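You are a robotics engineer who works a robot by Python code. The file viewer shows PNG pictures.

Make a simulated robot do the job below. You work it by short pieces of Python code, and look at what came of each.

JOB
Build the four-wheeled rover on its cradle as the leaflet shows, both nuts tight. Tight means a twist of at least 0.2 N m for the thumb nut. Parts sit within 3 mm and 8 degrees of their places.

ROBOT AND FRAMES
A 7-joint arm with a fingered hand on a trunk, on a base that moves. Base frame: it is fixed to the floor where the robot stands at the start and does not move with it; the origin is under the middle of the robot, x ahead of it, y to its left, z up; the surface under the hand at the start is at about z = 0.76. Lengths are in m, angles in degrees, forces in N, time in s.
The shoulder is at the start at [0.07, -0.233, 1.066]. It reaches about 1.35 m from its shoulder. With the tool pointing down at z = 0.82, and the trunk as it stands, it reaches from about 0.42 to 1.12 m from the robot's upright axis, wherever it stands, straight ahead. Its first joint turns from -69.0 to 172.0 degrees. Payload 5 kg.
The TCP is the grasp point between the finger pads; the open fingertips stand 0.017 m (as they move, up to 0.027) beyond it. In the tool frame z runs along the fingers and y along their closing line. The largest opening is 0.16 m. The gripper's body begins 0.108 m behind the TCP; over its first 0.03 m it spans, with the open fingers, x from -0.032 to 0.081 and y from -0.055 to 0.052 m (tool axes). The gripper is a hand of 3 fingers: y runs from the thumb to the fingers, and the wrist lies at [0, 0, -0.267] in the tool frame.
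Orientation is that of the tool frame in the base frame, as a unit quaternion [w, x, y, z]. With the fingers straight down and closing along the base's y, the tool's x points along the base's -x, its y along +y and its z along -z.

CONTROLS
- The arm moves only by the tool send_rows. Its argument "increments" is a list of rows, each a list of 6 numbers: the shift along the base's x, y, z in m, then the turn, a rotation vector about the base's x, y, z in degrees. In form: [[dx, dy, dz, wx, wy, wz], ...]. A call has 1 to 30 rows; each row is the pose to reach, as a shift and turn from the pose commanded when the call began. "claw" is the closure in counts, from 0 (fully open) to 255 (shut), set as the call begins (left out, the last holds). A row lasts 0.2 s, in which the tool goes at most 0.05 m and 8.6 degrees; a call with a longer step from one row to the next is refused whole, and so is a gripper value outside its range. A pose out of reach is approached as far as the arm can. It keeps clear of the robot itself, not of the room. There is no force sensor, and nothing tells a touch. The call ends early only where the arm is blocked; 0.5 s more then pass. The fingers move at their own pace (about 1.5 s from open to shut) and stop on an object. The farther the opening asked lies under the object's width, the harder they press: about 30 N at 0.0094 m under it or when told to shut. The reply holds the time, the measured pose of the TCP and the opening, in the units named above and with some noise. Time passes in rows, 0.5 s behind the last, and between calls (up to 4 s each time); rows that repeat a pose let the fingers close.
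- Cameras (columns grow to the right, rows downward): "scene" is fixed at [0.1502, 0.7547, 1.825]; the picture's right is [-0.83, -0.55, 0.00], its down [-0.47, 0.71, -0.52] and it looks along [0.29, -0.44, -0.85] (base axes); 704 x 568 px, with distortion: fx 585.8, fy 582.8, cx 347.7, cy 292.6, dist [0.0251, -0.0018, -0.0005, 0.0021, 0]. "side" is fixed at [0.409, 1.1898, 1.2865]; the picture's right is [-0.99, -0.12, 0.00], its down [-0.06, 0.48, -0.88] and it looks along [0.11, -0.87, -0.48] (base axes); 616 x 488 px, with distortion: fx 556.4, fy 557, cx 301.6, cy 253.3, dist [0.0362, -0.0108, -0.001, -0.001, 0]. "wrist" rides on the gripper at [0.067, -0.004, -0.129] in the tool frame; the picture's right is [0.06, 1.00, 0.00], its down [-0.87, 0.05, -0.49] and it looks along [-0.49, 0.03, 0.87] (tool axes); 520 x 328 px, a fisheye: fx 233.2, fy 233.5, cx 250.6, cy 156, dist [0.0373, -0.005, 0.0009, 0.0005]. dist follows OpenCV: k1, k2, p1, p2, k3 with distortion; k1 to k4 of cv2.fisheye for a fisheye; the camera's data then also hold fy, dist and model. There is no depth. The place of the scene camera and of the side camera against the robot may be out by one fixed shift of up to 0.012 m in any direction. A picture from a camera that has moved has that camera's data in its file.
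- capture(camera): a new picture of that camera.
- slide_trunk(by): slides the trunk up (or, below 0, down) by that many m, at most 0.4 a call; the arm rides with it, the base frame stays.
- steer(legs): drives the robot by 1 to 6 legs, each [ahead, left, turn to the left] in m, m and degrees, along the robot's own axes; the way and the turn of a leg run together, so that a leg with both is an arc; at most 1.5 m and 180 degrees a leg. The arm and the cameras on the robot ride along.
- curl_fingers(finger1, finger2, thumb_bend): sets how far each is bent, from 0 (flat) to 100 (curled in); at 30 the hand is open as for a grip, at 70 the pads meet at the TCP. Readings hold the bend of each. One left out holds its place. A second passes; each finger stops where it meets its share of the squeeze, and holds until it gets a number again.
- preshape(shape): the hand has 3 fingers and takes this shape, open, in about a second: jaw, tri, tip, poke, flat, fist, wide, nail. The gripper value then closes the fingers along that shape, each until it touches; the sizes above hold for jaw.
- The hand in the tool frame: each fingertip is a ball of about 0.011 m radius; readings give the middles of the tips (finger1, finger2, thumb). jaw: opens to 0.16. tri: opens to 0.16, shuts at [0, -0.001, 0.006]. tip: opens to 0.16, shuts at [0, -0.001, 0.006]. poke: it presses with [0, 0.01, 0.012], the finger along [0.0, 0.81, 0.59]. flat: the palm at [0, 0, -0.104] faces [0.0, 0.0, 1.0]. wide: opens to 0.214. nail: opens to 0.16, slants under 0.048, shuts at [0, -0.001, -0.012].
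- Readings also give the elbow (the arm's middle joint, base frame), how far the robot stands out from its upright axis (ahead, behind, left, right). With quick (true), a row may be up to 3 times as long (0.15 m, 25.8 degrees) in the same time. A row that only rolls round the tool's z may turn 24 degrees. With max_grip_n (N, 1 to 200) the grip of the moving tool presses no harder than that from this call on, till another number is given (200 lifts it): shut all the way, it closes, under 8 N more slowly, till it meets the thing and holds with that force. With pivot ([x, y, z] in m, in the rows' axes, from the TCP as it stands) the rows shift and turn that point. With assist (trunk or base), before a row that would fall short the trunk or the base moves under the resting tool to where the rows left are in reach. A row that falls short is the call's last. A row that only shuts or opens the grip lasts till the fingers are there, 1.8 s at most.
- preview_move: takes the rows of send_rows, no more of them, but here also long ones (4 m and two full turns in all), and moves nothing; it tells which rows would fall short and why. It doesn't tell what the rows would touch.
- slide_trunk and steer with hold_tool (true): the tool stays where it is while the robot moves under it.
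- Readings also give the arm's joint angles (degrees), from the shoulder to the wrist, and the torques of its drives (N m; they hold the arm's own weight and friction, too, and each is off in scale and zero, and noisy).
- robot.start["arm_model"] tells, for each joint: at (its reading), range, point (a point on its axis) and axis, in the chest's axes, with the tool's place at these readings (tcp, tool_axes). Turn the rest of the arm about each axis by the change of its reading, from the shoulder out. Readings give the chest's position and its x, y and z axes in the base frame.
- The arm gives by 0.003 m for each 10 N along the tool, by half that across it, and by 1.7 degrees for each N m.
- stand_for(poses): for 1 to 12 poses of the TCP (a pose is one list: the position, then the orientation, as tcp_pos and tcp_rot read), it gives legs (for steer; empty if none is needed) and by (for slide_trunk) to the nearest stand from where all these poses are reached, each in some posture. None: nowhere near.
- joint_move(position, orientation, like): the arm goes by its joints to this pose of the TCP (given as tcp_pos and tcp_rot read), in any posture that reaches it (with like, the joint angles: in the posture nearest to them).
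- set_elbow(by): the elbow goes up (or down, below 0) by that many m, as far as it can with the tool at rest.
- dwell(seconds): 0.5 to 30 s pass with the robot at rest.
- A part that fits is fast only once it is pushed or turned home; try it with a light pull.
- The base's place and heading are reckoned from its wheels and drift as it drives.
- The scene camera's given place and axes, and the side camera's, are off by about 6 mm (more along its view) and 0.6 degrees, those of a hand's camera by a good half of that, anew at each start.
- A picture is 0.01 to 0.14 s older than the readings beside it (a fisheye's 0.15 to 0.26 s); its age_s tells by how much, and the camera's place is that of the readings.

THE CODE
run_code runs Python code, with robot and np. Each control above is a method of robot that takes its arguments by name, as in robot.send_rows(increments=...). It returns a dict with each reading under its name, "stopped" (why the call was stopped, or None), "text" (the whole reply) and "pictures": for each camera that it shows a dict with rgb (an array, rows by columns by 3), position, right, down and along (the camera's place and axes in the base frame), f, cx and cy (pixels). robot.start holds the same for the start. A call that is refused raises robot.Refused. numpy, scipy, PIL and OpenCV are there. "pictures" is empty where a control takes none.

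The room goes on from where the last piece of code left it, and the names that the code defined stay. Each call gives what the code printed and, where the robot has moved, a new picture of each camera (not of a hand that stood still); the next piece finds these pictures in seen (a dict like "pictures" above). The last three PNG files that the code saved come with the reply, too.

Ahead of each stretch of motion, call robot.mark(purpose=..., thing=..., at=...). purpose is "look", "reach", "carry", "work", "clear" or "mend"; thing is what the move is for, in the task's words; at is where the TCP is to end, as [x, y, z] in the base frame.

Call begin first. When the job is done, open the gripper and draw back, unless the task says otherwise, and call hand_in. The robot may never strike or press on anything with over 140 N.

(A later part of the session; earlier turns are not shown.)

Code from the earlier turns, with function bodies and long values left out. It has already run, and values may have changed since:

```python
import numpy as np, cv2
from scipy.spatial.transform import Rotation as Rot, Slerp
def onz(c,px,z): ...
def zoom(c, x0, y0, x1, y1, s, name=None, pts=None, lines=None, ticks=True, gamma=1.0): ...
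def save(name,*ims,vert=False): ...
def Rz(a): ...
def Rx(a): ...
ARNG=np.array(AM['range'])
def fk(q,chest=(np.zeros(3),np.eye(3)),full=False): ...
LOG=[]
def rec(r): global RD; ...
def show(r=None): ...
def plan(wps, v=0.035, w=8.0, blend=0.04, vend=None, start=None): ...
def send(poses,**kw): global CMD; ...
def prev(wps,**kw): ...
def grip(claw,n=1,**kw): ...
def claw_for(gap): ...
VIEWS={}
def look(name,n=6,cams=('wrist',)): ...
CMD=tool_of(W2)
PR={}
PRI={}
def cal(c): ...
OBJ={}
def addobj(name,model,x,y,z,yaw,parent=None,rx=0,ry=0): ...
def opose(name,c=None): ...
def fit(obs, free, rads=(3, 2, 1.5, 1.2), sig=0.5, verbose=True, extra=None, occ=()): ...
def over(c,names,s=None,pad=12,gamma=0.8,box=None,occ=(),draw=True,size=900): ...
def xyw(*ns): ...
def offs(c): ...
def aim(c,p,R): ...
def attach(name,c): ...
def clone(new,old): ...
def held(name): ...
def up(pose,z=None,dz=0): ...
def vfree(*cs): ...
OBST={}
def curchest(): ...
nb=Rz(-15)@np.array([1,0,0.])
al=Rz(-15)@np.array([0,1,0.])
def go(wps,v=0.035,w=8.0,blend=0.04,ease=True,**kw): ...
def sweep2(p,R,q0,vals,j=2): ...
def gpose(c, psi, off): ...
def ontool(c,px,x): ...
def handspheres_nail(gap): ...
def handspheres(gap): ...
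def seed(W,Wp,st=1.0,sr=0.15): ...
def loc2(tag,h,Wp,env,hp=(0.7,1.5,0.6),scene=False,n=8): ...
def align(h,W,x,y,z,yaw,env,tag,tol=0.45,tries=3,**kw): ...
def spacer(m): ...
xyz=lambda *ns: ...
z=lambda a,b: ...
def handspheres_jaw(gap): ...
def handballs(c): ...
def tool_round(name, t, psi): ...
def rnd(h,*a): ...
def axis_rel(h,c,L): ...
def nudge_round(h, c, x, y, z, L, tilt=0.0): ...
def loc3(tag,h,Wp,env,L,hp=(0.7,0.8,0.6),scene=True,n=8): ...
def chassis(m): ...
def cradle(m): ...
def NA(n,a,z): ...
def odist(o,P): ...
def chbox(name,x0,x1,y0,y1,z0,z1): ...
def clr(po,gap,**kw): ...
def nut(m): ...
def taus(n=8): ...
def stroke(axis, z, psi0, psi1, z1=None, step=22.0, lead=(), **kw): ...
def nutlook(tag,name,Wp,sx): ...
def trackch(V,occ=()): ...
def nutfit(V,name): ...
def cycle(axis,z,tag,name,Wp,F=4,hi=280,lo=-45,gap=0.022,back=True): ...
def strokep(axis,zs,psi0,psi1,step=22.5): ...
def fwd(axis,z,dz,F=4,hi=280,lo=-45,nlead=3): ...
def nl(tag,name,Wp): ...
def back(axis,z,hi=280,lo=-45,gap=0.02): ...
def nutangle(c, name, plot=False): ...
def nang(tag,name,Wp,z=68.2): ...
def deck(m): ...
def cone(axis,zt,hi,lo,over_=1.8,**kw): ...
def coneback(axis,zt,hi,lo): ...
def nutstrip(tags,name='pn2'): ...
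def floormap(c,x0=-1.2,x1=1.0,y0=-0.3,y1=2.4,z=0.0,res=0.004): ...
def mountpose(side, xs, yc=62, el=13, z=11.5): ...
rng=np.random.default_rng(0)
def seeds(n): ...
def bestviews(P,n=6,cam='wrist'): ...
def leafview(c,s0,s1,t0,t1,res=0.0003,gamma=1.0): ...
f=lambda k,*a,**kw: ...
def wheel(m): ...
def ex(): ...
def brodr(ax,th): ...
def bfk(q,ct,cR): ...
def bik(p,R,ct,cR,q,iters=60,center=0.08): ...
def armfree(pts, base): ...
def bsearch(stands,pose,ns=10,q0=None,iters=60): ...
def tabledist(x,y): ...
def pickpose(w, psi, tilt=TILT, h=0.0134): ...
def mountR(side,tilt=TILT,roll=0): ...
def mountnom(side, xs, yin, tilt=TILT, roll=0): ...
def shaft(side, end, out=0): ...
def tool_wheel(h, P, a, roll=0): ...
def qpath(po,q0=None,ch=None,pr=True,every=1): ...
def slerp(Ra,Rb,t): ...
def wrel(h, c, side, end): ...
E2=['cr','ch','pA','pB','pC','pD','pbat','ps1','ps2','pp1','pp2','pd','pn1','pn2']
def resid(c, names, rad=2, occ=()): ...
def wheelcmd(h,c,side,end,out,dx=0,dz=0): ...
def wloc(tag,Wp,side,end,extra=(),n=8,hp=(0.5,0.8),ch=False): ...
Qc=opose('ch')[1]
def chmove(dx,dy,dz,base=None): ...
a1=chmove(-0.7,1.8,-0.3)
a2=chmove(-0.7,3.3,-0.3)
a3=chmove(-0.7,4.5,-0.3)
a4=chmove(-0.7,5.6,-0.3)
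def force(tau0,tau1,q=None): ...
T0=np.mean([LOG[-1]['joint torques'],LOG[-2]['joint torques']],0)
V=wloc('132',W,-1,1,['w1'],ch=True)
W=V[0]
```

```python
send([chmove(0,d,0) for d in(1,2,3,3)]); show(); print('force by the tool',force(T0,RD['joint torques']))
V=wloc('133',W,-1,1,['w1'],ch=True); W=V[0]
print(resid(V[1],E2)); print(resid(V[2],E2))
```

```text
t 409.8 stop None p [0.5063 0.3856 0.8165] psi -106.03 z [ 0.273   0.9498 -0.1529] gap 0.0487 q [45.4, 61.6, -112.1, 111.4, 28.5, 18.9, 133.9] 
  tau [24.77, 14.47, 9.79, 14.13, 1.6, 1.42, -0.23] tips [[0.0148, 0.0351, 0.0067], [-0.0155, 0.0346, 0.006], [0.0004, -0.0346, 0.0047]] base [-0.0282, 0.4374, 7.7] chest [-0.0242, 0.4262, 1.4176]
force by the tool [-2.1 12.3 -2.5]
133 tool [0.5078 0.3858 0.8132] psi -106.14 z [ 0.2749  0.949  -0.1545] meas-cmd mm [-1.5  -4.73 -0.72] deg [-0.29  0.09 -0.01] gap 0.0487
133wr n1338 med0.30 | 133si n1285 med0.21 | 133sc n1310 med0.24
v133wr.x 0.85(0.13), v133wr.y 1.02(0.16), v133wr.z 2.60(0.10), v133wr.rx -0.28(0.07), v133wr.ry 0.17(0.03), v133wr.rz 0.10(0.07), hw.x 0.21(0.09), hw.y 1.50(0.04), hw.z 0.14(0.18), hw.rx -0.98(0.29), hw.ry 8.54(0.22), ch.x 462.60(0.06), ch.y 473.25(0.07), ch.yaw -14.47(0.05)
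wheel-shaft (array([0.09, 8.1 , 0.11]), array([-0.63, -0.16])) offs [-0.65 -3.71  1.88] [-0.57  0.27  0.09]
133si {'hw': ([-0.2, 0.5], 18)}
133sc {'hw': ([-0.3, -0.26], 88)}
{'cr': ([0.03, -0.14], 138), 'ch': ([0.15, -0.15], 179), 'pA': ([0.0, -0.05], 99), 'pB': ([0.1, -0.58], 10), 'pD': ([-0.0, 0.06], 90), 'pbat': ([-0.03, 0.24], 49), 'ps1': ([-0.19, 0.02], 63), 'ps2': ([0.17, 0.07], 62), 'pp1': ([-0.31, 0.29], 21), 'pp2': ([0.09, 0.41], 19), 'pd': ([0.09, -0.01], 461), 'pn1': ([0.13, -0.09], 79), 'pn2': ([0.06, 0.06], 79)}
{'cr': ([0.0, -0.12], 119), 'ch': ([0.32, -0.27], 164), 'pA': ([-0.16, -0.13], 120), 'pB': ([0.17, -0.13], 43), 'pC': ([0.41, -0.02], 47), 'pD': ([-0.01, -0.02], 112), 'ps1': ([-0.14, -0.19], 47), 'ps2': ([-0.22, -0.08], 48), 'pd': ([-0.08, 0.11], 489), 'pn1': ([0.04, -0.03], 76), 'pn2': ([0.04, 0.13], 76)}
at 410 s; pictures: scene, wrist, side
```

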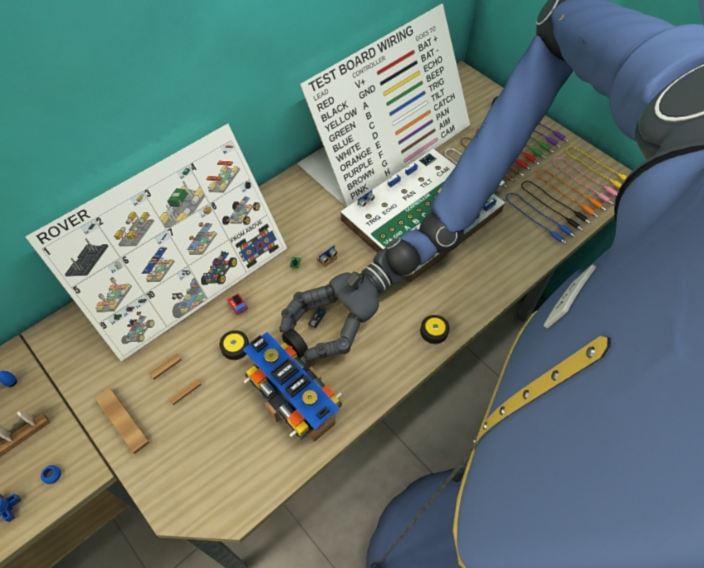

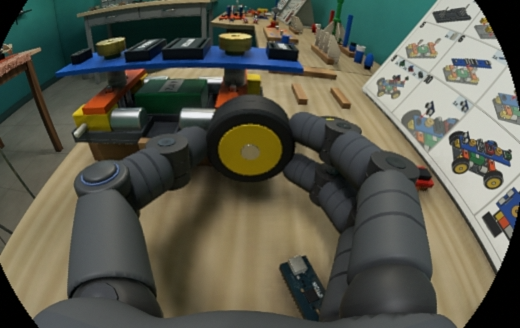

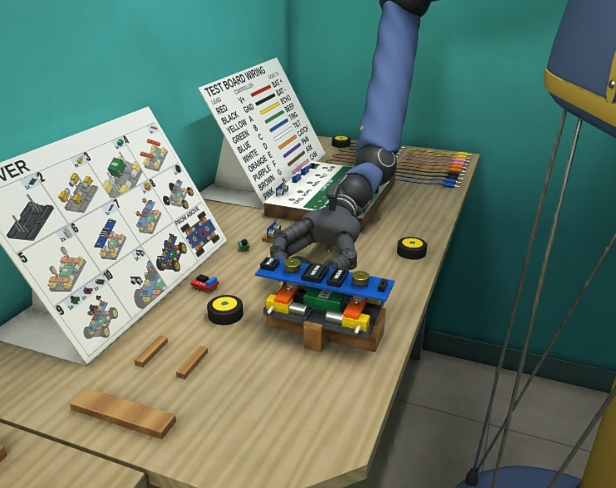

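```python
send([chmove(0,-d,0) for d in(2,4,5.5,6.8,6.8)]); show(); print('force by the tool',force(T0,RD['joint torques']))
V=wloc('134',W,-1,1,['w1'],ch=True); W=V[0]
```

```text
t 410.9 stop None p [0.5069 0.3836 0.8159] psi -106.19 z [ 0.2759  0.9494 -0.1497] gap 0.0484 q [45.2, 61.8, -112.0, 111.4, 28.5, 19.2, 133.9] 
  tau [22.82, 22.41, 7.62, 11.15, 1.89, 1.09, -0.25] tips [[0.0148, 0.0351, 0.0067], [-0.0155, 0.0346, 0.006], [0.0002, -0.0356, 0.0046]] base [-0.0282, 0.4375, 7.7] chest [-0.0239, 0.428, 1.4171]
force by the tool [-1.   0.4 -1. ]
134 tool [0.5064 0.3835 0.8147] psi -106.04 z [ 0.2735  0.9495 -0.1535] meas-cmd mm [-1.06 -0.46  0.8 ] deg [-0.26  0.01  0.08] gap 0.0484
134wr n1348 med0.31 | 134si n1293 med0.20 | 134sc n1299 med0.24
v134wr.x 1.39(0.13), v134wr.y 2.44(0.16), v134wr.z 1.29(0.10), v134wr.rx -0.27(0.06), v134wr.ry 0.23(0.03), v134wr.rz -0.04(0.07), hw.x 0.06(0.09), hw.y 1.36(0.05), hw.z -0.33(0.18), hw.rx -0.67(0.30), hw.ry 8.49(0.22), ch.x 462.32(0.06), ch.y 473.27(0.07), ch.yaw -14.71(0.05)
wheel-shaft (array([0.01, 7.88, 0.4 ]), array([-0.63, -0.27])) offs [0.32 1.98 2.09] [-0.52  0.25  0.04]
134si {'hw': ([-0.19, 0.63], 19)}
134sc {'hw': ([-0.39, -0.09], 90)}
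at 411 s; pictures: scene, wrist, side
```

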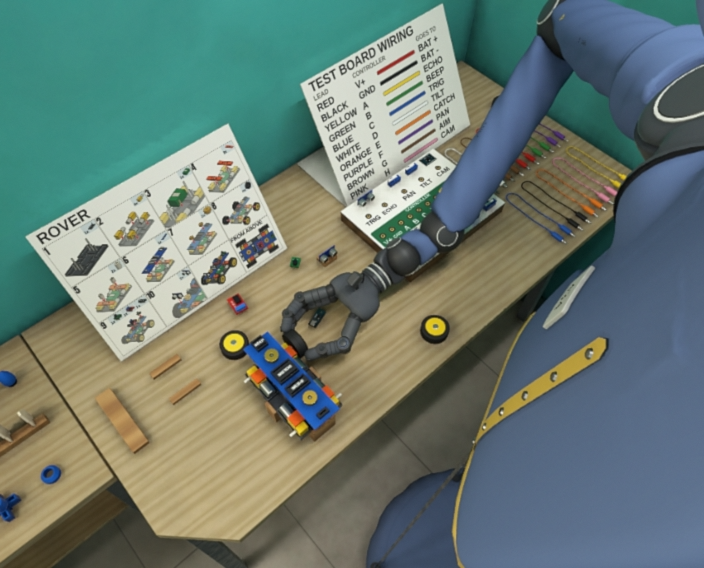

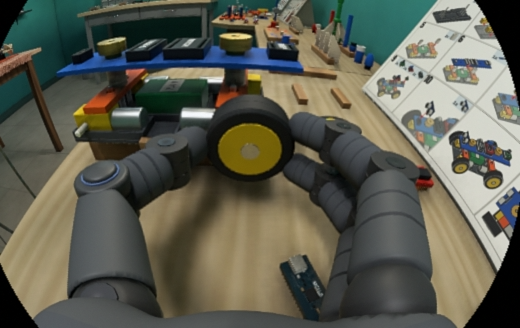

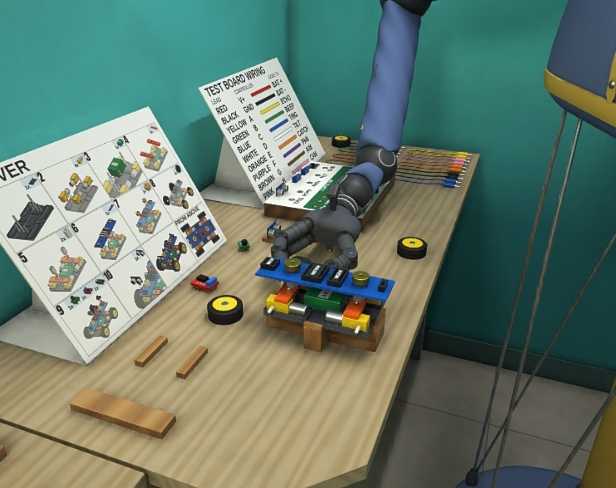

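```python
send([chmove(0,-d,0) for d in(1.5,3,3)]); show(); print('force by the tool',force(T0,RD['joint torques']))
V=wloc('135',W,-1,1,['w1'],ch=True); W=V[0]
```

```text
t 411.7 stop None p [0.5048 0.3843 0.8156] psi -106.25 z [ 0.2768  0.9487 -0.1529] gap 0.0485 q [45.0, 62.0, -111.9, 111.4, 28.6, 19.3, 133.9] 
  tau [21.48, 25.87, 7.06, 9.65, 1.77, 1.09, -0.32] tips [[0.0148, 0.0351, 0.0067], [-0.0155, 0.0346, 0.006], [0.0002, -0.0356, 0.0046]] base [-0.0282, 0.4375, 7.7] chest [-0.0238, 0.4284, 1.4171]
force by the tool [-1.1 -4.9 -0.4]
135 tool [0.5041 0.3833 0.8146] psi -106.09 z [ 0.2741  0.9498 -0.1511] meas-cmd mm [-2.54  2.16  0.67] deg [-0.08  0.12  0.03] gap 0.0485
135wr n1357 med0.30 | 135si n1274 med0.21 | 135sc n1323 med0.23
v135wr.x 2.72(0.13), v135wr.y 1.02(0.16), v135wr.z 1.27(0.10), v135wr.rx -0.37(0.07), v135wr.ry 0.21(0.03), v135wr.rz -0.01(0.07), hw.x 0.03(0.09), hw.y 1.12(0.05), hw.z -0.81(0.18), hw.rx -0.15(0.30), hw.ry 8.57(0.22), ch.x 462.35(0.06), ch.y 472.72(0.07), ch.yaw -15.44(0.05)
wheel-shaft (array([-0.  ,  7.86,  0.25]), array([-0.5 , -0.08])) offs [0.18 3.18 1.94] [-0.45  0.33  0.03]
135si {'hw': ([-0.11, 0.63], 19)}
135sc {'hw': ([-0.41, -0.16], 90)}
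at 412 s; pictures: scene, wrist, side
```

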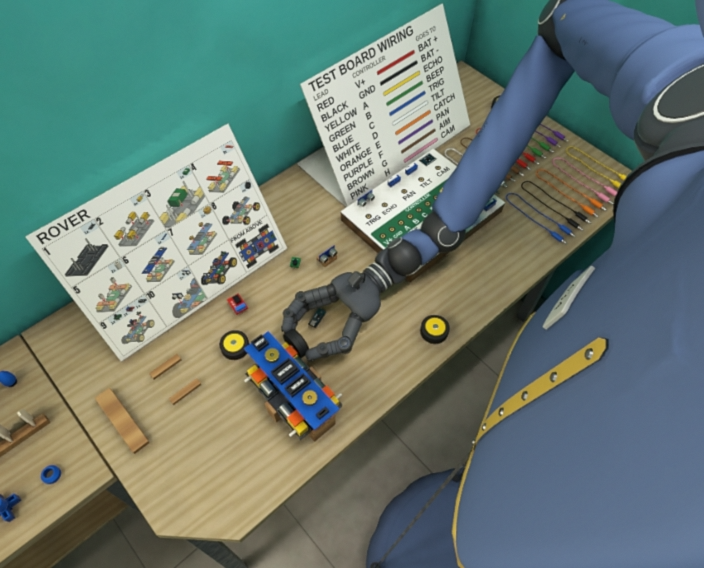

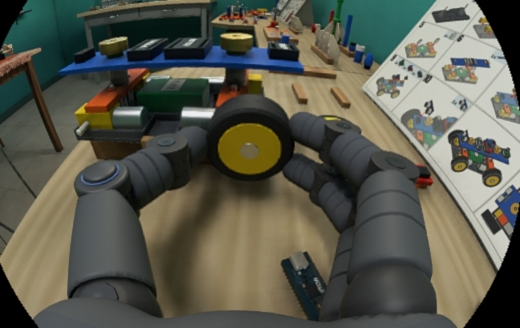

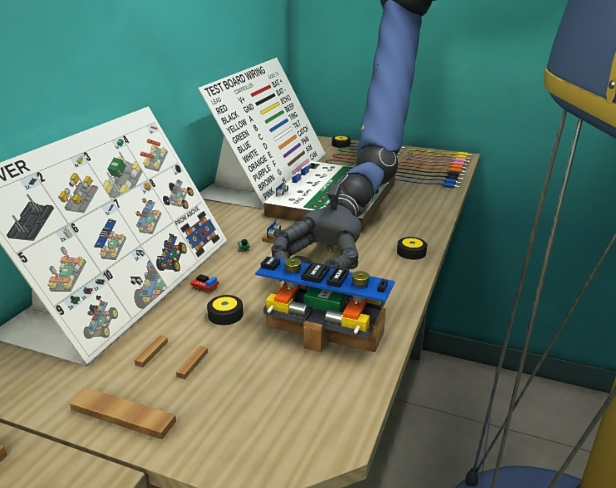

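```python
def wheelon(name,side,end,depth=7.9):
    P,a=shaft(side,end,-depth); t,Q=opose('ch'); c=Q.T@(P+a*PR['w.h']*1e-3-t)*1e3
    addobj(name,'wheel',*c,0,parent='ch'); OBJ[name]['R0']=Rx(-90*side)
    OBST[name]=('b',P+a*0.0105,np.array([0.028,0.0105,0.028]),Q); return c
print(wheelon('wRF',-1,1),opose('wRF')[1][:,2])
def elbowrange(pose,ch=None,n=40):
    ch=ch or curchest(); q=rng.uniform(ARNG[:,0]*0.9,ARNG[:,1]*0.9,(n,7)); q[:,2]=-np.abs(q[:,2])
    q,e,m,pts=bik(pose[0][None],pose[1][None],np.tile(ch[0],(n,1)),np.tile(ch[1],(n,1,1)),q,40,center=0.0); k=e<0.003
    return np.round((pts[k,3]@al).min(),3),np.round((pts[k,4]@al).min(),3)
G4=pickpose('w4',-105); G4=(G4[0]-np.array([0,0,0.0015]),G4[1])
wps=[chmove(0,-38,4),(NA(0.42,0.30,0.905),slerp(CMD[1],G4[1],0.5)),(NA(0.54,-0.10,0.91),G4[1]),up((G4[0]+al*0.015,G4[1]),dz=0.07),up(G4,dz=0.024)]
kw=dict(v=[0.02,0.04,0.046,0.046,0.03],w=8,blend=[0.02,0.08,0.1,0.05])
po=plan(wps,**kw); qpath(po,every=2); clr(po,0.075,lim=0.05); print([elbowrange(p) for p in po[::3]]); print(prev(wps,**kw))
```

```text
[ 67.6624 -72.5684  11.6172] [-0.2662 -0.9639  0.    ]
0 [0.504 0.369 0.815] [  43.   63. -110.  111.   28.   21.  134.] dq 2 e 0.0000 m 33 free 0.011 elb [ 0.32 -0.24  1.2 ]
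2 [0.495 0.329 0.826] [  43.   69. -108.  114.   22.   20.  133.] dq 5 e 0.0000 m 30 free 0.041 elb [ 0.3  -0.27  1.24]
4 [0.491 0.274 0.855] [  50.   78. -105.  123.    4.    9.  134.] dq 9 e 0.0000 m 21 free 0.109 elb [ 0.25 -0.31  1.31]
6 [0.487 0.218 0.883] [  56.   85. -100.  129.  -17.   -0.  139.] dq 10 e 0.0000 m 15 free 0.082 elb [ 0.22 -0.33  1.36]
8 [0.485 0.156 0.901] [ 61.  88. -95. 131. -35.  -5. 145.] dq 8 e 0.0000 m 13 free 0.070 elb [ 0.2  -0.34  1.39]
10 [0.487 0.067 0.906] [ 63.  92. -91. 129. -47.  -4. 144.] dq 6 e 0.0000 m 15 free 0.057 elb [ 0.17 -0.34  1.41]
12 [ 0.489 -0.022  0.907] [ 63.  93. -88. 125. -58.  -5. 141.] dq 5 e 0.0000 m 19 free 0.050 elb [ 0.16 -0.35  1.42]
14 [ 0.492 -0.111  0.908] [ 63.  94. -85. 120. -67.  -7. 137.] dq 4 e 0.0000 m 17 free 0.049 elb [ 0.15 -0.35  1.42]
16 [ 0.494 -0.2    0.907] [ 61.  94. -83. 115. -73. -12. 133.] dq 3 e 0.0000 m 11 free 0.050 elb [ 0.15 -0.35  1.42]
18 [ 0.496 -0.288  0.896] [ 58.  95. -83. 106. -72. -13. 125.] dq 6 e 0.0000 m 12 free 0.046 elb [ 0.14 -0.35  1.43]
20 [ 0.496 -0.375  0.876] [ 55.  96. -83.  96. -66.  -9. 114.] dq 5 e 0.0000 m 18 free 0.044 elb [ 0.14 -0.35  1.43]
22 [ 0.495 -0.457  0.852] [ 52.  94. -84.  85. -61.  -4. 105.] dq 6 e 0.0000 m 23 free 0.048 elb [ 0.15 -0.35  1.42]
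24 [ 0.492 -0.486  0.814] [ 49.  92. -85.  79. -57.  -2. 103.] dq 2 e 0.0000 m 27 free 0.055 elb [ 0.17 -0.35  1.41]
26 [ 0.492 -0.488  0.806] [ 48.  92. -85.  79. -56.  -2. 102.] dq 0 e 0.0000 m 28 free 0.056 elb [ 0.17 -0.34  1.4 ]
27 [ 0.492 -0.489  0.805] [ 48.  92. -85.  78. -56.  -2. 102.] dq 0 e 0.0000 m 28 free 0.056 elb [ 0.17 -0.34  1.4 ]
{'test': (20.8, 21, 2), 'board': (13.0, 0, 48), 'chassis': (22.7, 0, 24), 'cradX': (46.8, 0, 24), 'cradY': (17.4, 0, 24), 'deck': (49.9, 0, 0), 'shF': (41.0, 0, 0), 'stF': (35.2, 0, 24), 'w4': (14.5, 27, 0), 'mcu': (23.4, 1, 12), 'wRF': (11.4, 0, 0)} rows 28 ik err 0.0000 margin (9.9, 17, array([ 55.,  94., -78., 111., -74., -14., 130.])) q end [ 43.  92. -81.  78. -56.  -2. 102.]
[(np.float64(-0.2), np.float64(0.131)), (np.float64(-0.249), np.float64(0.081)), (np.float64(-0.281), np.float64(0.071)), (np.float64(-0.284), np.float64(0.056)), (np.float64(-0.3), np.float64(0.011)), (np.float64(-0.302), np.float64(-0.032)), (np.float64(-0.305), np.float64(-0.114)), (np.float64(-0.308), np.float64(-0.246)), (np.float64(-0.299), np.float64(-0.319)), (np.float64(-0.299), np.float64(-0.329))]
every row is in reach
fingertips at the last pose, as now bent (base frame): [[0.527, -0.485, 0.798], [0.519, -0.513, 0.804], [0.455, -0.48, 0.802]]
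at 412 s; pictures: scene, wrist, side
```

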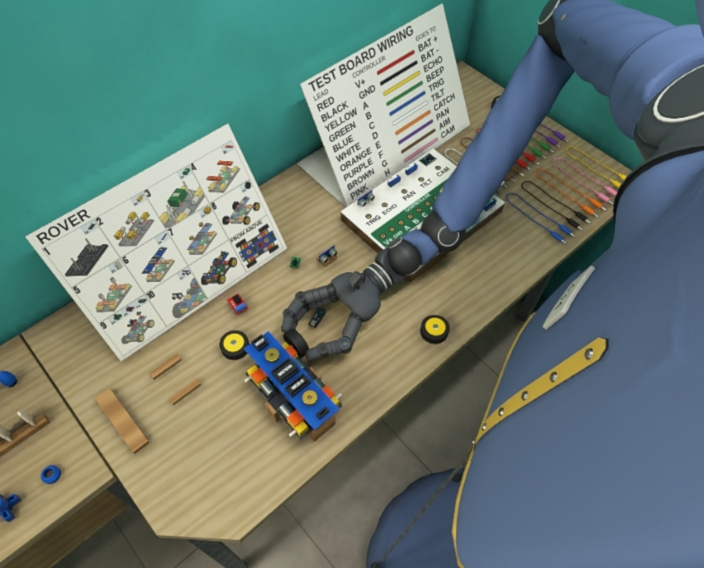

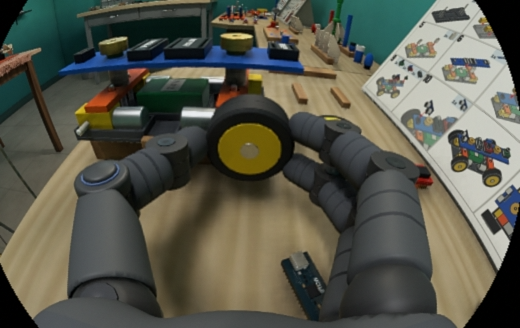

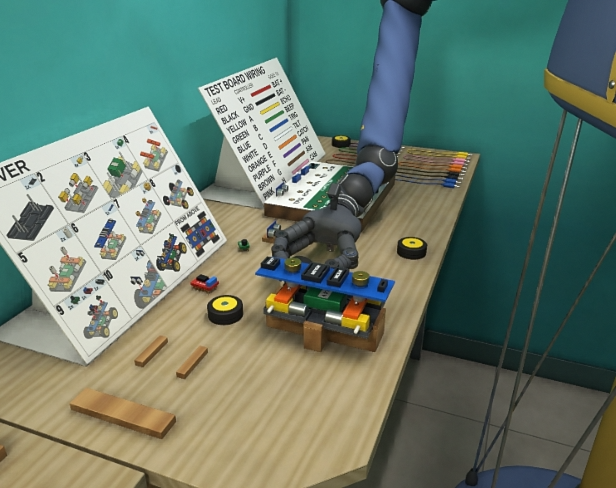

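```python
c=VIEWS['135si']; save('a.png',zoom(c,400,300,616,420,5,gamma=0.6)); save('b.png',zoom(VIEWS['135sc'],400,0,704,260,3.6,gamma=0.6))
for r_ in LOG[-400:][::12]:
    if 'elbow' in r_ and 'stands out' in r_:
        b=r_['robot x, y, heading']; e=Rz(-b[2])@(np.array(r_['elbow'])-[b[0],b[1],0]); print(np.round(e,3),r_['stands out'],round(r_['stands out'][3]+e[1],3),end=' | ')
```

```text
[ 0.559 -0.488  1.565] [0.735, 0.28, 0.28, 0.578] 0.09 | [ 0.446 -0.657  1.38 ] [0.796, 0.28, 0.28, 0.76] 0.103 | [ 0.631 -0.259  1.438] [0.709, 0.28, 0.28, 0.349] 0.09 | [-0.092 -0.775  1.395] [0.299, 0.28, 0.28, 0.864] 0.089 | [ 0.615 -0.371  1.395] [0.828, 0.28, 0.28, 0.464] 0.093 | [ 0.215 -0.781  1.385] [0.476, 0.28, 0.28, 0.871] 0.09 | [ 0.615 -0.36   1.416] [0.711, 0.28, 0.28, 0.458] 0.098 | [ 0.583 -0.461  1.366] [0.674, 0.28, 0.28, 0.556] 0.095 | [ 0.569 -0.477  1.325] [0.669, 0.28, 0.28, 0.573] 0.096 | [ 0.615 -0.371  1.377] [0.71, 0.28, 0.28, 0.468] 0.097 | [ 0.617 -0.366  1.386] [0.71, 0.28, 0.28, 0.463] 0.097 | [ 0.604 -0.404  1.472] [0.687, 0.28, 0.28, 0.497] 0.093 | [ 0.593 -0.445  1.392] [0.678, 0.28, 0.28, 0.536] 0.091 | [ 0.586 -0.453  1.392] [0.677, 0.28, 0.28, 0.543] 0.09 | [ 0.592 -0.439  1.4  ] [0.679, 0.28, 0.28, 0.533] 0.094 | [ 0.267 -0.721  1.206] [0.577, 0.28, 0.28, 0.816] 0.095 |
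at 412 s; pictures: a.png, b.png
```

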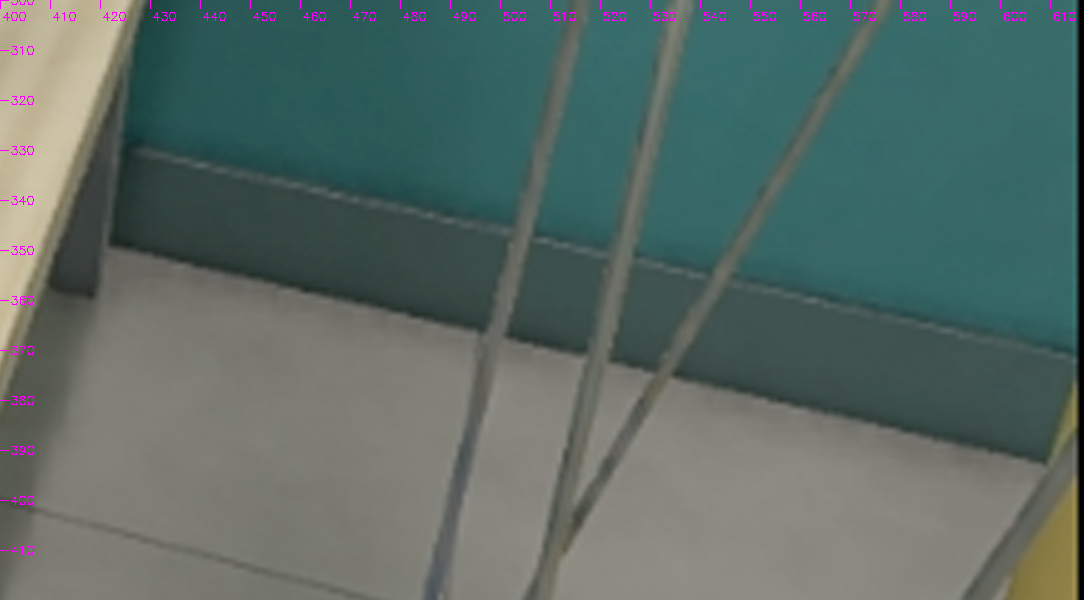

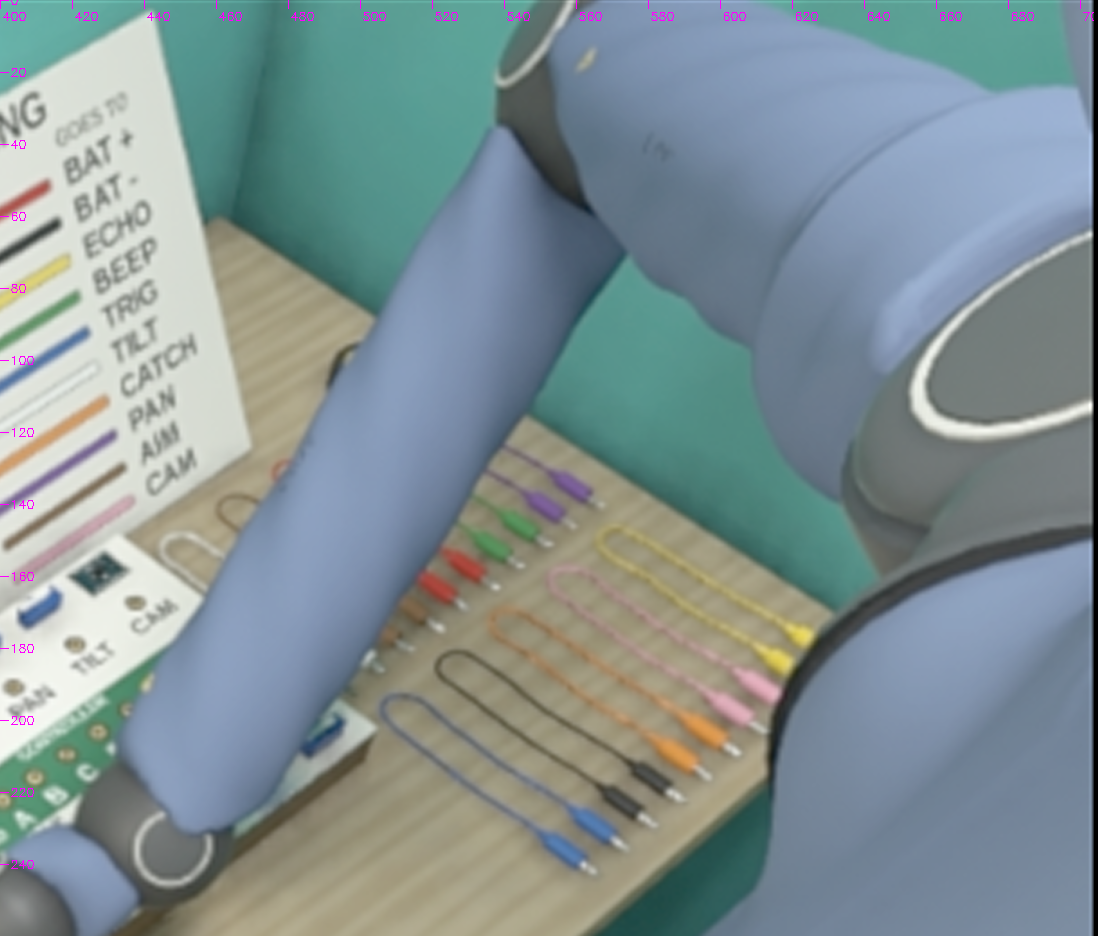

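```python
P=onz(cal(VIEWS['135si']),[(423,349),(500,367.2),(608,392.6)],0.0); print(np.round(P@nb,3),np.round(P@al,3))
P=onz(cal(VIEWS['135sc']),[(461,60.5),(503,88),(560,124),(630,170)],0.7607); print('table edge',np.round(P@nb,3),np.round(P@al,3))
L=[np.array([NA(n,a,0.76),NA(n,a,1.5)]) for n,a in((0.815,-0.425),(0.815,-0.40),(0.815,-0.45))]
save('a.png',zoom(cal(VIEWS['135sc']),430,0,520,80,7,gamma=1.3,lines=L),zoom(cal(VIEWS['135si']),250,0,340,80,7,gamma=1.3,lines=L))
```

```text
[ 0.285  0.016 -0.322] [-0.424 -0.423 -0.424]
table edge [0.807 0.653 0.463 0.25 ] [-0.408 -0.408 -0.411 -0.409]
at 412 s; pictures: a.png
```

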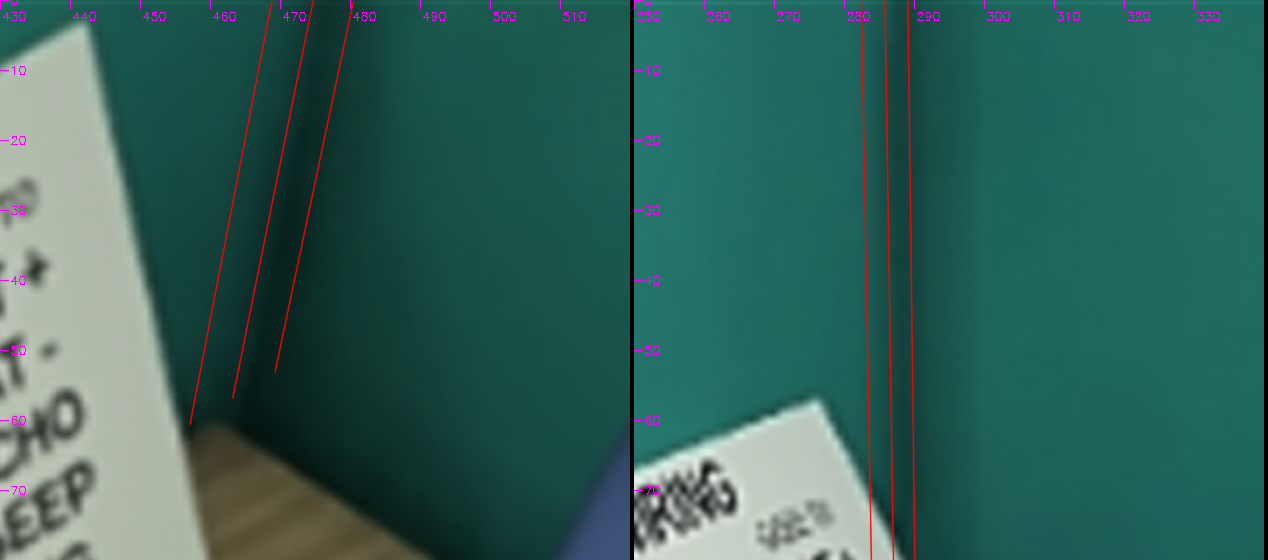

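```python
wps=[chmove(0,-38,4),(NA(0.42,0.30,0.905),slerp(CMD[1],G4[1],0.5)),(NA(0.515,-0.14,0.915),G4[1]),up((G4[0]+al*0.012-nb*0.015,G4[1]),dz=0.085),up(G4,dz=0.026)]
kw=dict(v=[0.02,0.04,0.046,0.046,0.025],w=8,blend=[0.02,0.08,0.1,0.04])
po=plan(wps,**kw); clr(po,0.075,lim=0.04)
robot.mark(purpose='clear',thing='first wheel',at=[float(x) for x in wps[0][0]])
send([CMD]+po[:2],claw=claw_for(0.076))
robot.mark(purpose='reach',thing='second wheel',at=[float(x) for x in G4[0]])
ok=send(po[2:]); show(); print(RD['elbow'],np.array(RD['elbow'])@al)
Wp=VIEWS['125wr']; V=look('136',6,('wrist','side','scene')); W=V[0]; seed(W,Wp)
save('a.png',over(W,['w4'],box=(0,0,520,328),s=2.2))
save('b.png',over(V[2],['wRF']+E2,size=600),over(V[1],['wRF']+E2,size=600))
```

```text
{'board': (13.0, 0, 48), 'chassis': (23.3, 0, 24), 'cradY': (17.9, 0, 24), 'stF': (35.6, 0, 24), 'w4': (15.7, 27, 0), 'mcu': (23.2, 1, 12), 'wRF': (11.6, 0, 0)} rows 28 ik err 0.0000 margin (12.4, 8, array([ 57.,  89., -90., 132., -36.,  -4., 144.])) q end [ 42.  92. -79.  79. -56.  -2. 103.]
t 419.7 stop None p [ 0.4888 -0.4894  0.8091] psi -105.12 z [-0.0501 -0.1639 -0.9852] gap 0.0754 q [56.0, 92.6, -91.6, 80.0, -57.3, -2.7, 102.7] 
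  tau [14.05, 32.77, 14.03, -3.73, -0.42, -0.48, -0.21] tips [[0.0156, 0.0485, 0.0055], [-0.0148, 0.0479, 0.0069], [-0.0001, -0.0508, 0.0055]] base [-0.0282, 0.4374, 7.7] chest [-0.0241, 0.4239, 1.4161]
[0.1594, -0.3441, 1.4101] -0.29111932103672655
136 tool [ 0.491  -0.4901  0.8077] psi -105.16 z [-0.0491 -0.1653 -0.985 ] meas-cmd mm [-0.75 -1.59  0.52] deg [ 0.13  0.22 -0.16] gap 0.0754
at 420 s; pictures: scene, wrist, side, a.png, b.png
```

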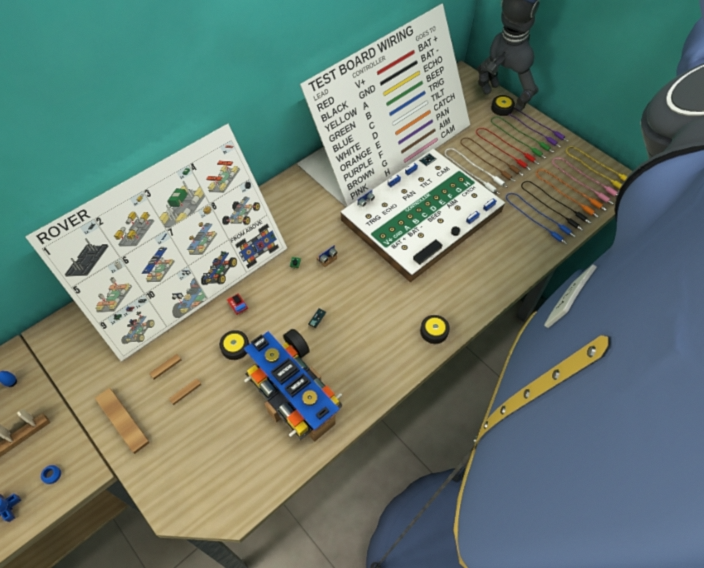

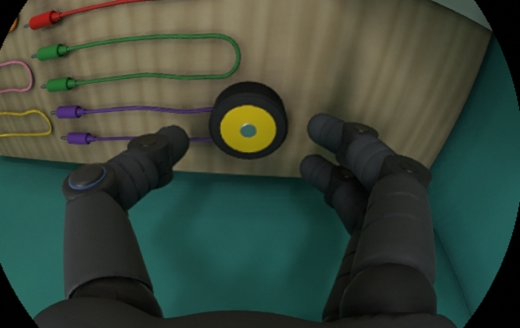

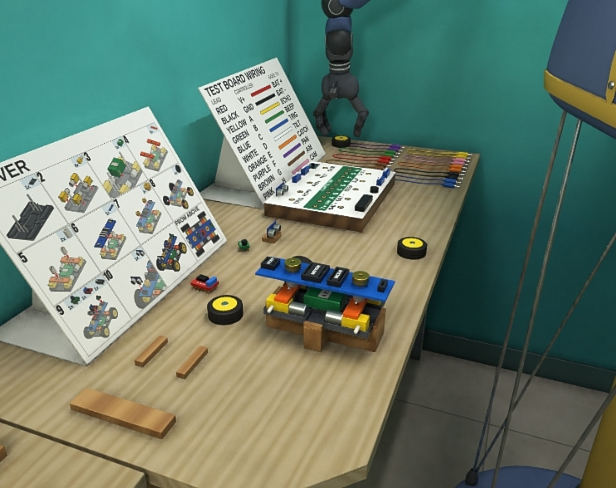

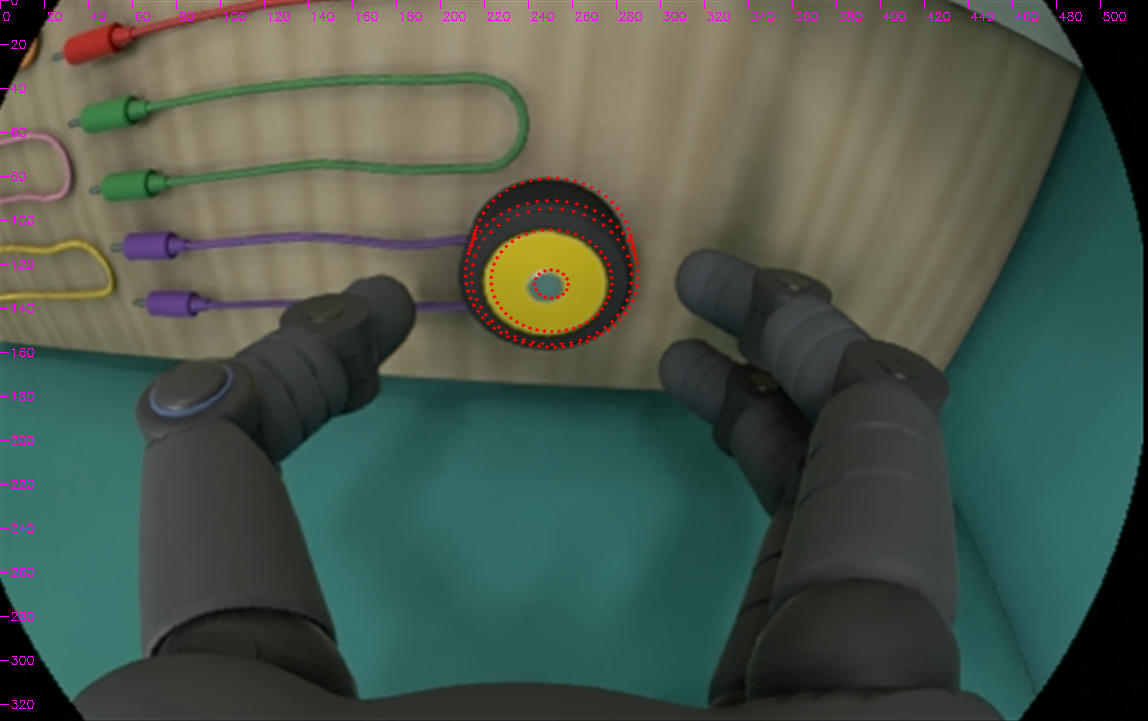

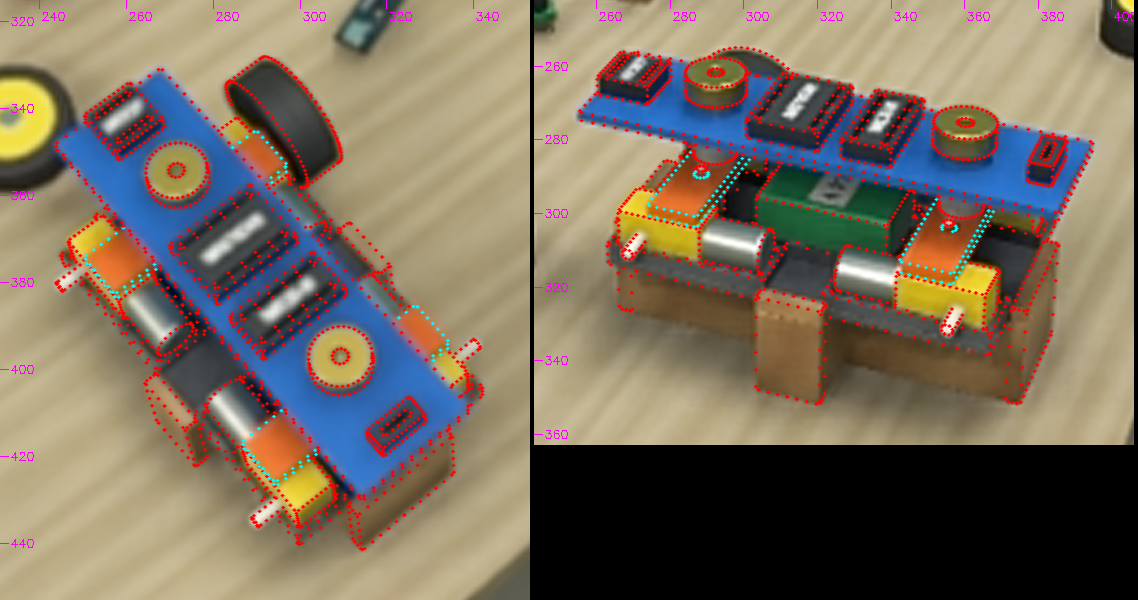

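```python
def wpick(w_,W,psi,others=()):
    PR[w_+'.z']=781.7; PRI[w_+'.z']=(781.7,0.4)
    for k in 'xy': PRI[w_+'.'+k]=(PR[w_+'.'+k],3)
    fit([(W,[w_]+list(others))],xyz(w_)+vfree(W),rads=(4,3,2,1.2),verbose=2)
    print('offs',np.round(offs(W)[0]*1e3,2),np.round(np.degrees(Rot.from_matrix(offs(W)[1]).as_rotvec()),2))
    G=aim(W,*pickpose(w_,psi)); print('move',np.round((G[0]-CMD[0])*1e3,2)); return G
G=wpick('w4',W,-105)
save('a.png',over(W,['w4'],pad=30,size=600))
```

```text
136wr n206 med0.18
w4.x 491.34(0.95), w4.y -489.59(0.96), w4.z 781.81(0.37), v136wr.x 1.08(0.95), v136wr.y 1.56(0.95), v136wr.z -0.37(0.41), v136wr.rx 0.03(0.11), v136wr.ry 0.01(0.11), v136wr.rz 0.00(0.12)
offs [ 0.33 -0.03  0.15] [ 0.16  0.22 -0.16]
move [ -2.27   0.44 -24.65]
at 420 s; pictures: a.png
```

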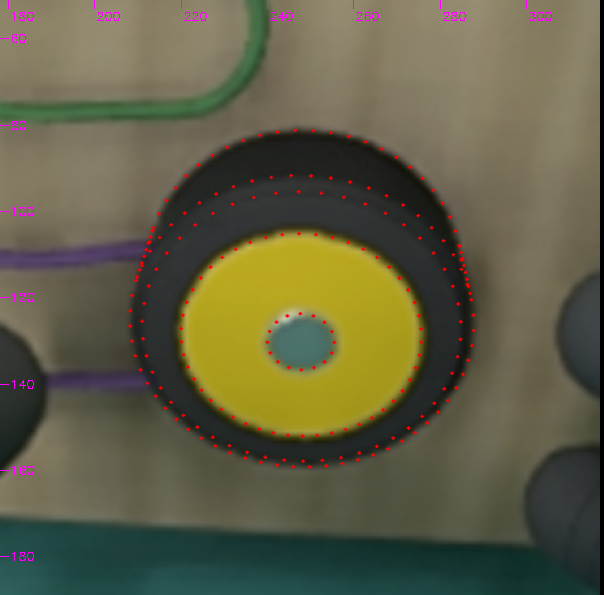

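```python
po=plan([G],v=0.014); send(po+[G]); grip(255,1,max_grip_n=14); print(RD['finger_gap'],RD['fingertips'])
def wheld(tag,w_,Wp):
    V=look(tag,5,('wrist',)); W=V; seed(W,Wp); clone('hw',w_); OBJ['hw']['parent']=None
    fit([(W,['hw'])],rnd('hw',2,2,0.7),rads=(4,3,2,1.2),verbose=False); attach('hw',W)
    print('in hand',np.round(held('hw')[0]*1e3,2),np.round([PR['hw.rx'],PR['hw.ry']],2)); OBST.pop(w_,None); return W
W=wheld('137','w4',W)
if 0.045<RD['finger_gap']<0.053:
    robot.mark(purpose='carry',thing='second wheel',at=[float(x) for x in tool_wheel('hw',*shaft(-1,-1,-7.9))[0]])
    go([(CMD[0]+np.array([0,0,0.04])+al*0.003,CMD[1])],v=0.02); show()
    Wp=W; W=look('138',5); seed(W,Wp); fit([(W,['hw'])],rnd('hw',1,1.5),rads=(2,1.2,1.0))
save('a.png',over(W,['hw'],box=(0,0,520,328),s=2.2))
```

```text
0.0497 [[0.015, 0.0362, 0.0067], [-0.0153, 0.0356, 0.0072], [0.0, -0.0357, 0.004]]
137 tool [ 0.4887 -0.4883  0.7842] psi -105.24 z [-0.0434 -0.1725 -0.9841] meas-cmd mm [-0.71 -0.25  1.68] deg [-0.12  0.09 -0.4 ] gap 0.0497
in hand [ 0.49  0.72 -3.01] [ 0.05 10.26]
t 423.8 stop None p [ 0.4884 -0.4849  0.8243] psi -105.33 z [-0.0441 -0.1689 -0.9846] gap 0.0489 q [55.7, 93.8, -89.8, 81.9, -58.5, -3.6, 103.2] 
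  tau [13.36, 33.12, 14.26, -3.75, -0.47, -0.34, -0.25] tips [[0.0151, 0.0353, 0.0063], [-0.0153, 0.0356, 0.0072], [0.0, -0.0357, 0.004]] base [-0.0282, 0.4374, 7.7] chest [-0.0241, 0.4238, 1.4161]
138 tool [ 0.4894 -0.4858  0.8232] psi -105.18 z [-0.043  -0.1721 -0.9841] meas-cmd mm [-0.78 -0.62  0.74] deg [-0.1   0.08 -0.34] gap 0.0489
138wr n176 med0.24
hw.x 0.57(0.12), hw.y 1.43(0.05), hw.z -2.44(0.23), hw.rx -0.51(0.30), hw.ry 10.01(0.25)
at 424 s; pictures: scene, wrist, side, a.png
```

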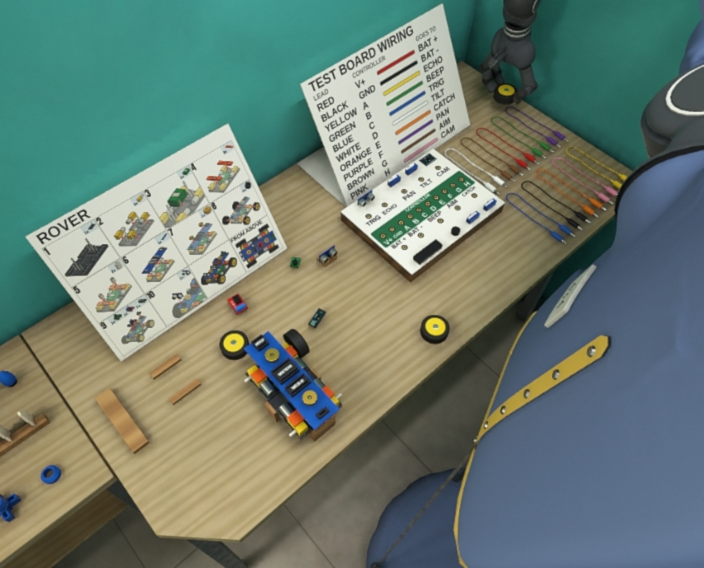

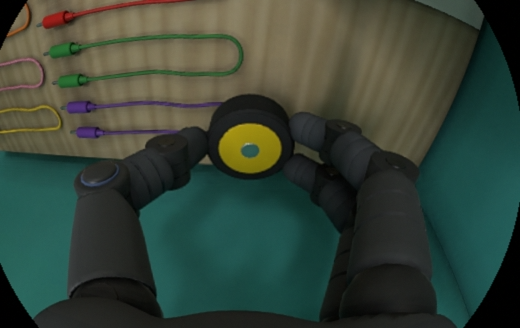

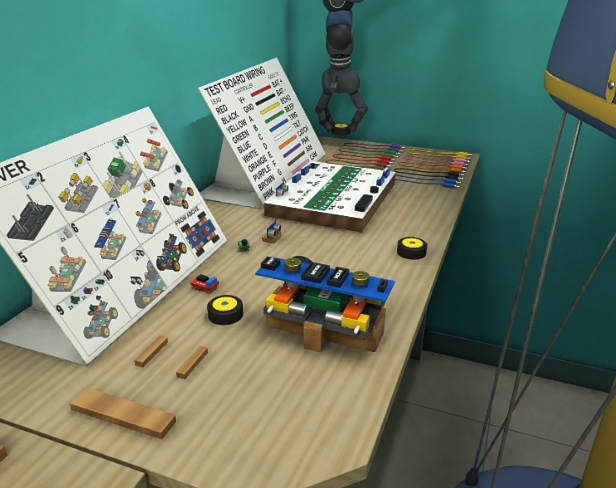

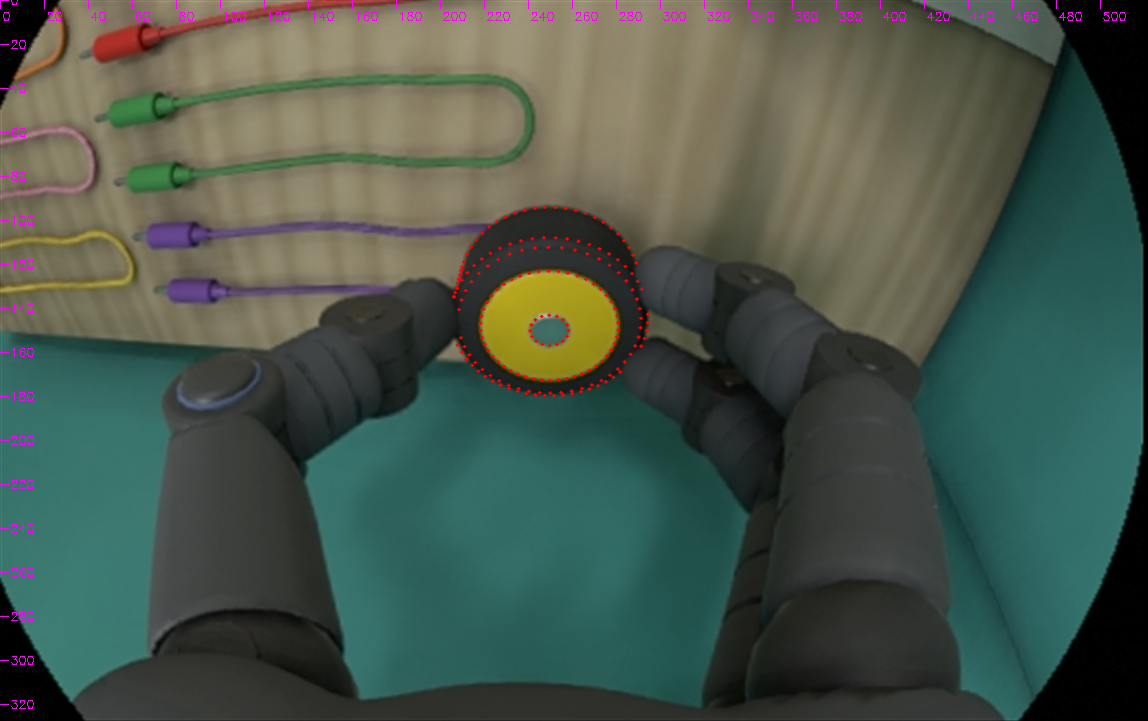

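```python
V136=[VIEWS['136si'],VIEWS['136sc']]
for k in xyw('ch'): PRI[k]=(PR[k],0.7 if k[-1]!='w' else 0.6)
fit([(c,E2+['wRF']) for c in V136],xyw('ch'),rads=(1.5,1.0))
Wr=VIEWS['128wr']
M=wheelcmd('hw',Wr,-1,-1,10); M0=wheelcmd('hw',Wr,-1,-1,55,dz=14)
wps=[(CMD[0]+al*0.012-nb*0.015+np.array([0,0,0.05]),CMD[1]),(NA(0.50,-0.14,0.92),CMD[1]),(NA(0.31,0.27,0.89),slerp(CMD[1],M[1],0.55)),M0,M]
kw=dict(v=[0.035,0.046,0.046,0.04,0.02],w=7.5,blend=[0.04,0.1,0.08,0.025])
po=plan(wps,**kw); qpath(po,every=3); clr(po,0.05,lim=0.04); print(prev(wps,**kw))
```

```text
136si n1279 med0.21 | 136sc n1346 med0.23
ch.x 462.35(0.06), ch.y 472.77(0.07), ch.yaw -15.43(0.06)
0 [ 0.488 -0.482  0.834] [ 55.  94. -89.  82. -59.  -4. 103.] dq 1 e 0.0000 m 25 free 0.043 elb [ 0.15 -0.35  1.42]
3 [ 0.467 -0.397  0.889] [ 55.  99. -84.  98. -65.  -8. 113.] dq 6 e 0.0000 m 19 free 0.030 elb [ 0.11 -0.36  1.45]
6 [ 0.447 -0.266  0.913] [ 52. 100. -78. 115. -71. -13. 129.] dq 6 e 0.0000 m 13 free 0.031 elb [ 0.11 -0.36  1.45]
9 [ 0.424 -0.134  0.911] [ 50. 102. -79. 126. -59.  -7. 134.] dq 5 e 0.0000 m 18 free 0.027 elb [ 0.09 -0.35  1.47]
12 [ 0.401 -0.002  0.902] [ 48. 102. -84. 133. -43.  -5. 137.] dq 6 e 0.0000 m 11 free 0.028 elb [ 0.1  -0.35  1.47]
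15 [0.378 0.13  0.893] [ 44.  97. -91. 138. -24.  -7. 136.] dq 7 e 0.0000 m 6 free 0.036 elb [ 0.13 -0.35  1.44]
18 [0.366 0.237 0.87 ] [ 36.  88. -98. 135.  -0.  -1. 126.] dq 9 e 0.0000 m 9 free 0.059 elb [ 0.18 -0.35  1.36]
21 [0.361 0.333 0.838] [  26.   74. -100.  125.   20.   14.  120.] dq 6 e 0.0000 m 19 free 0.105 elb [ 0.23 -0.31  1.24]
24 [0.369 0.393 0.818] [ 23.  65. -96. 120.  23.  16. 120.] dq 2 e 0.0000 m 24 free 0.060 elb [ 0.24 -0.27  1.17]
27 [0.372 0.401 0.815] [ 21.  65. -94. 120.  22.  16. 119.] dq 1 e 0.0000 m 24 free 0.057 elb [ 0.24 -0.27  1.16]
{'chassis': (24.8, 27, 0), 'cradY': (28.0, 27, 12), 'shN': (32.5, 27, 24), 'stN': (29.4, 27, 0), 'w3': (19.5, 22, 42)} rows 28 ik err 0.0000 margin (5.3, 16, array([ 42.,  94., -93., 139., -17.,  -8., 134.])) q end [ 18.  65. -90. 120.  20.  16. 119.]
every row is in reach
fingertips at the last pose, as now bent (base frame): [[0.406, 0.399, 0.831], [0.405, 0.394, 0.801], [0.337, 0.415, 0.816]]
at 424 s; pictures: scene, wrist, side
```

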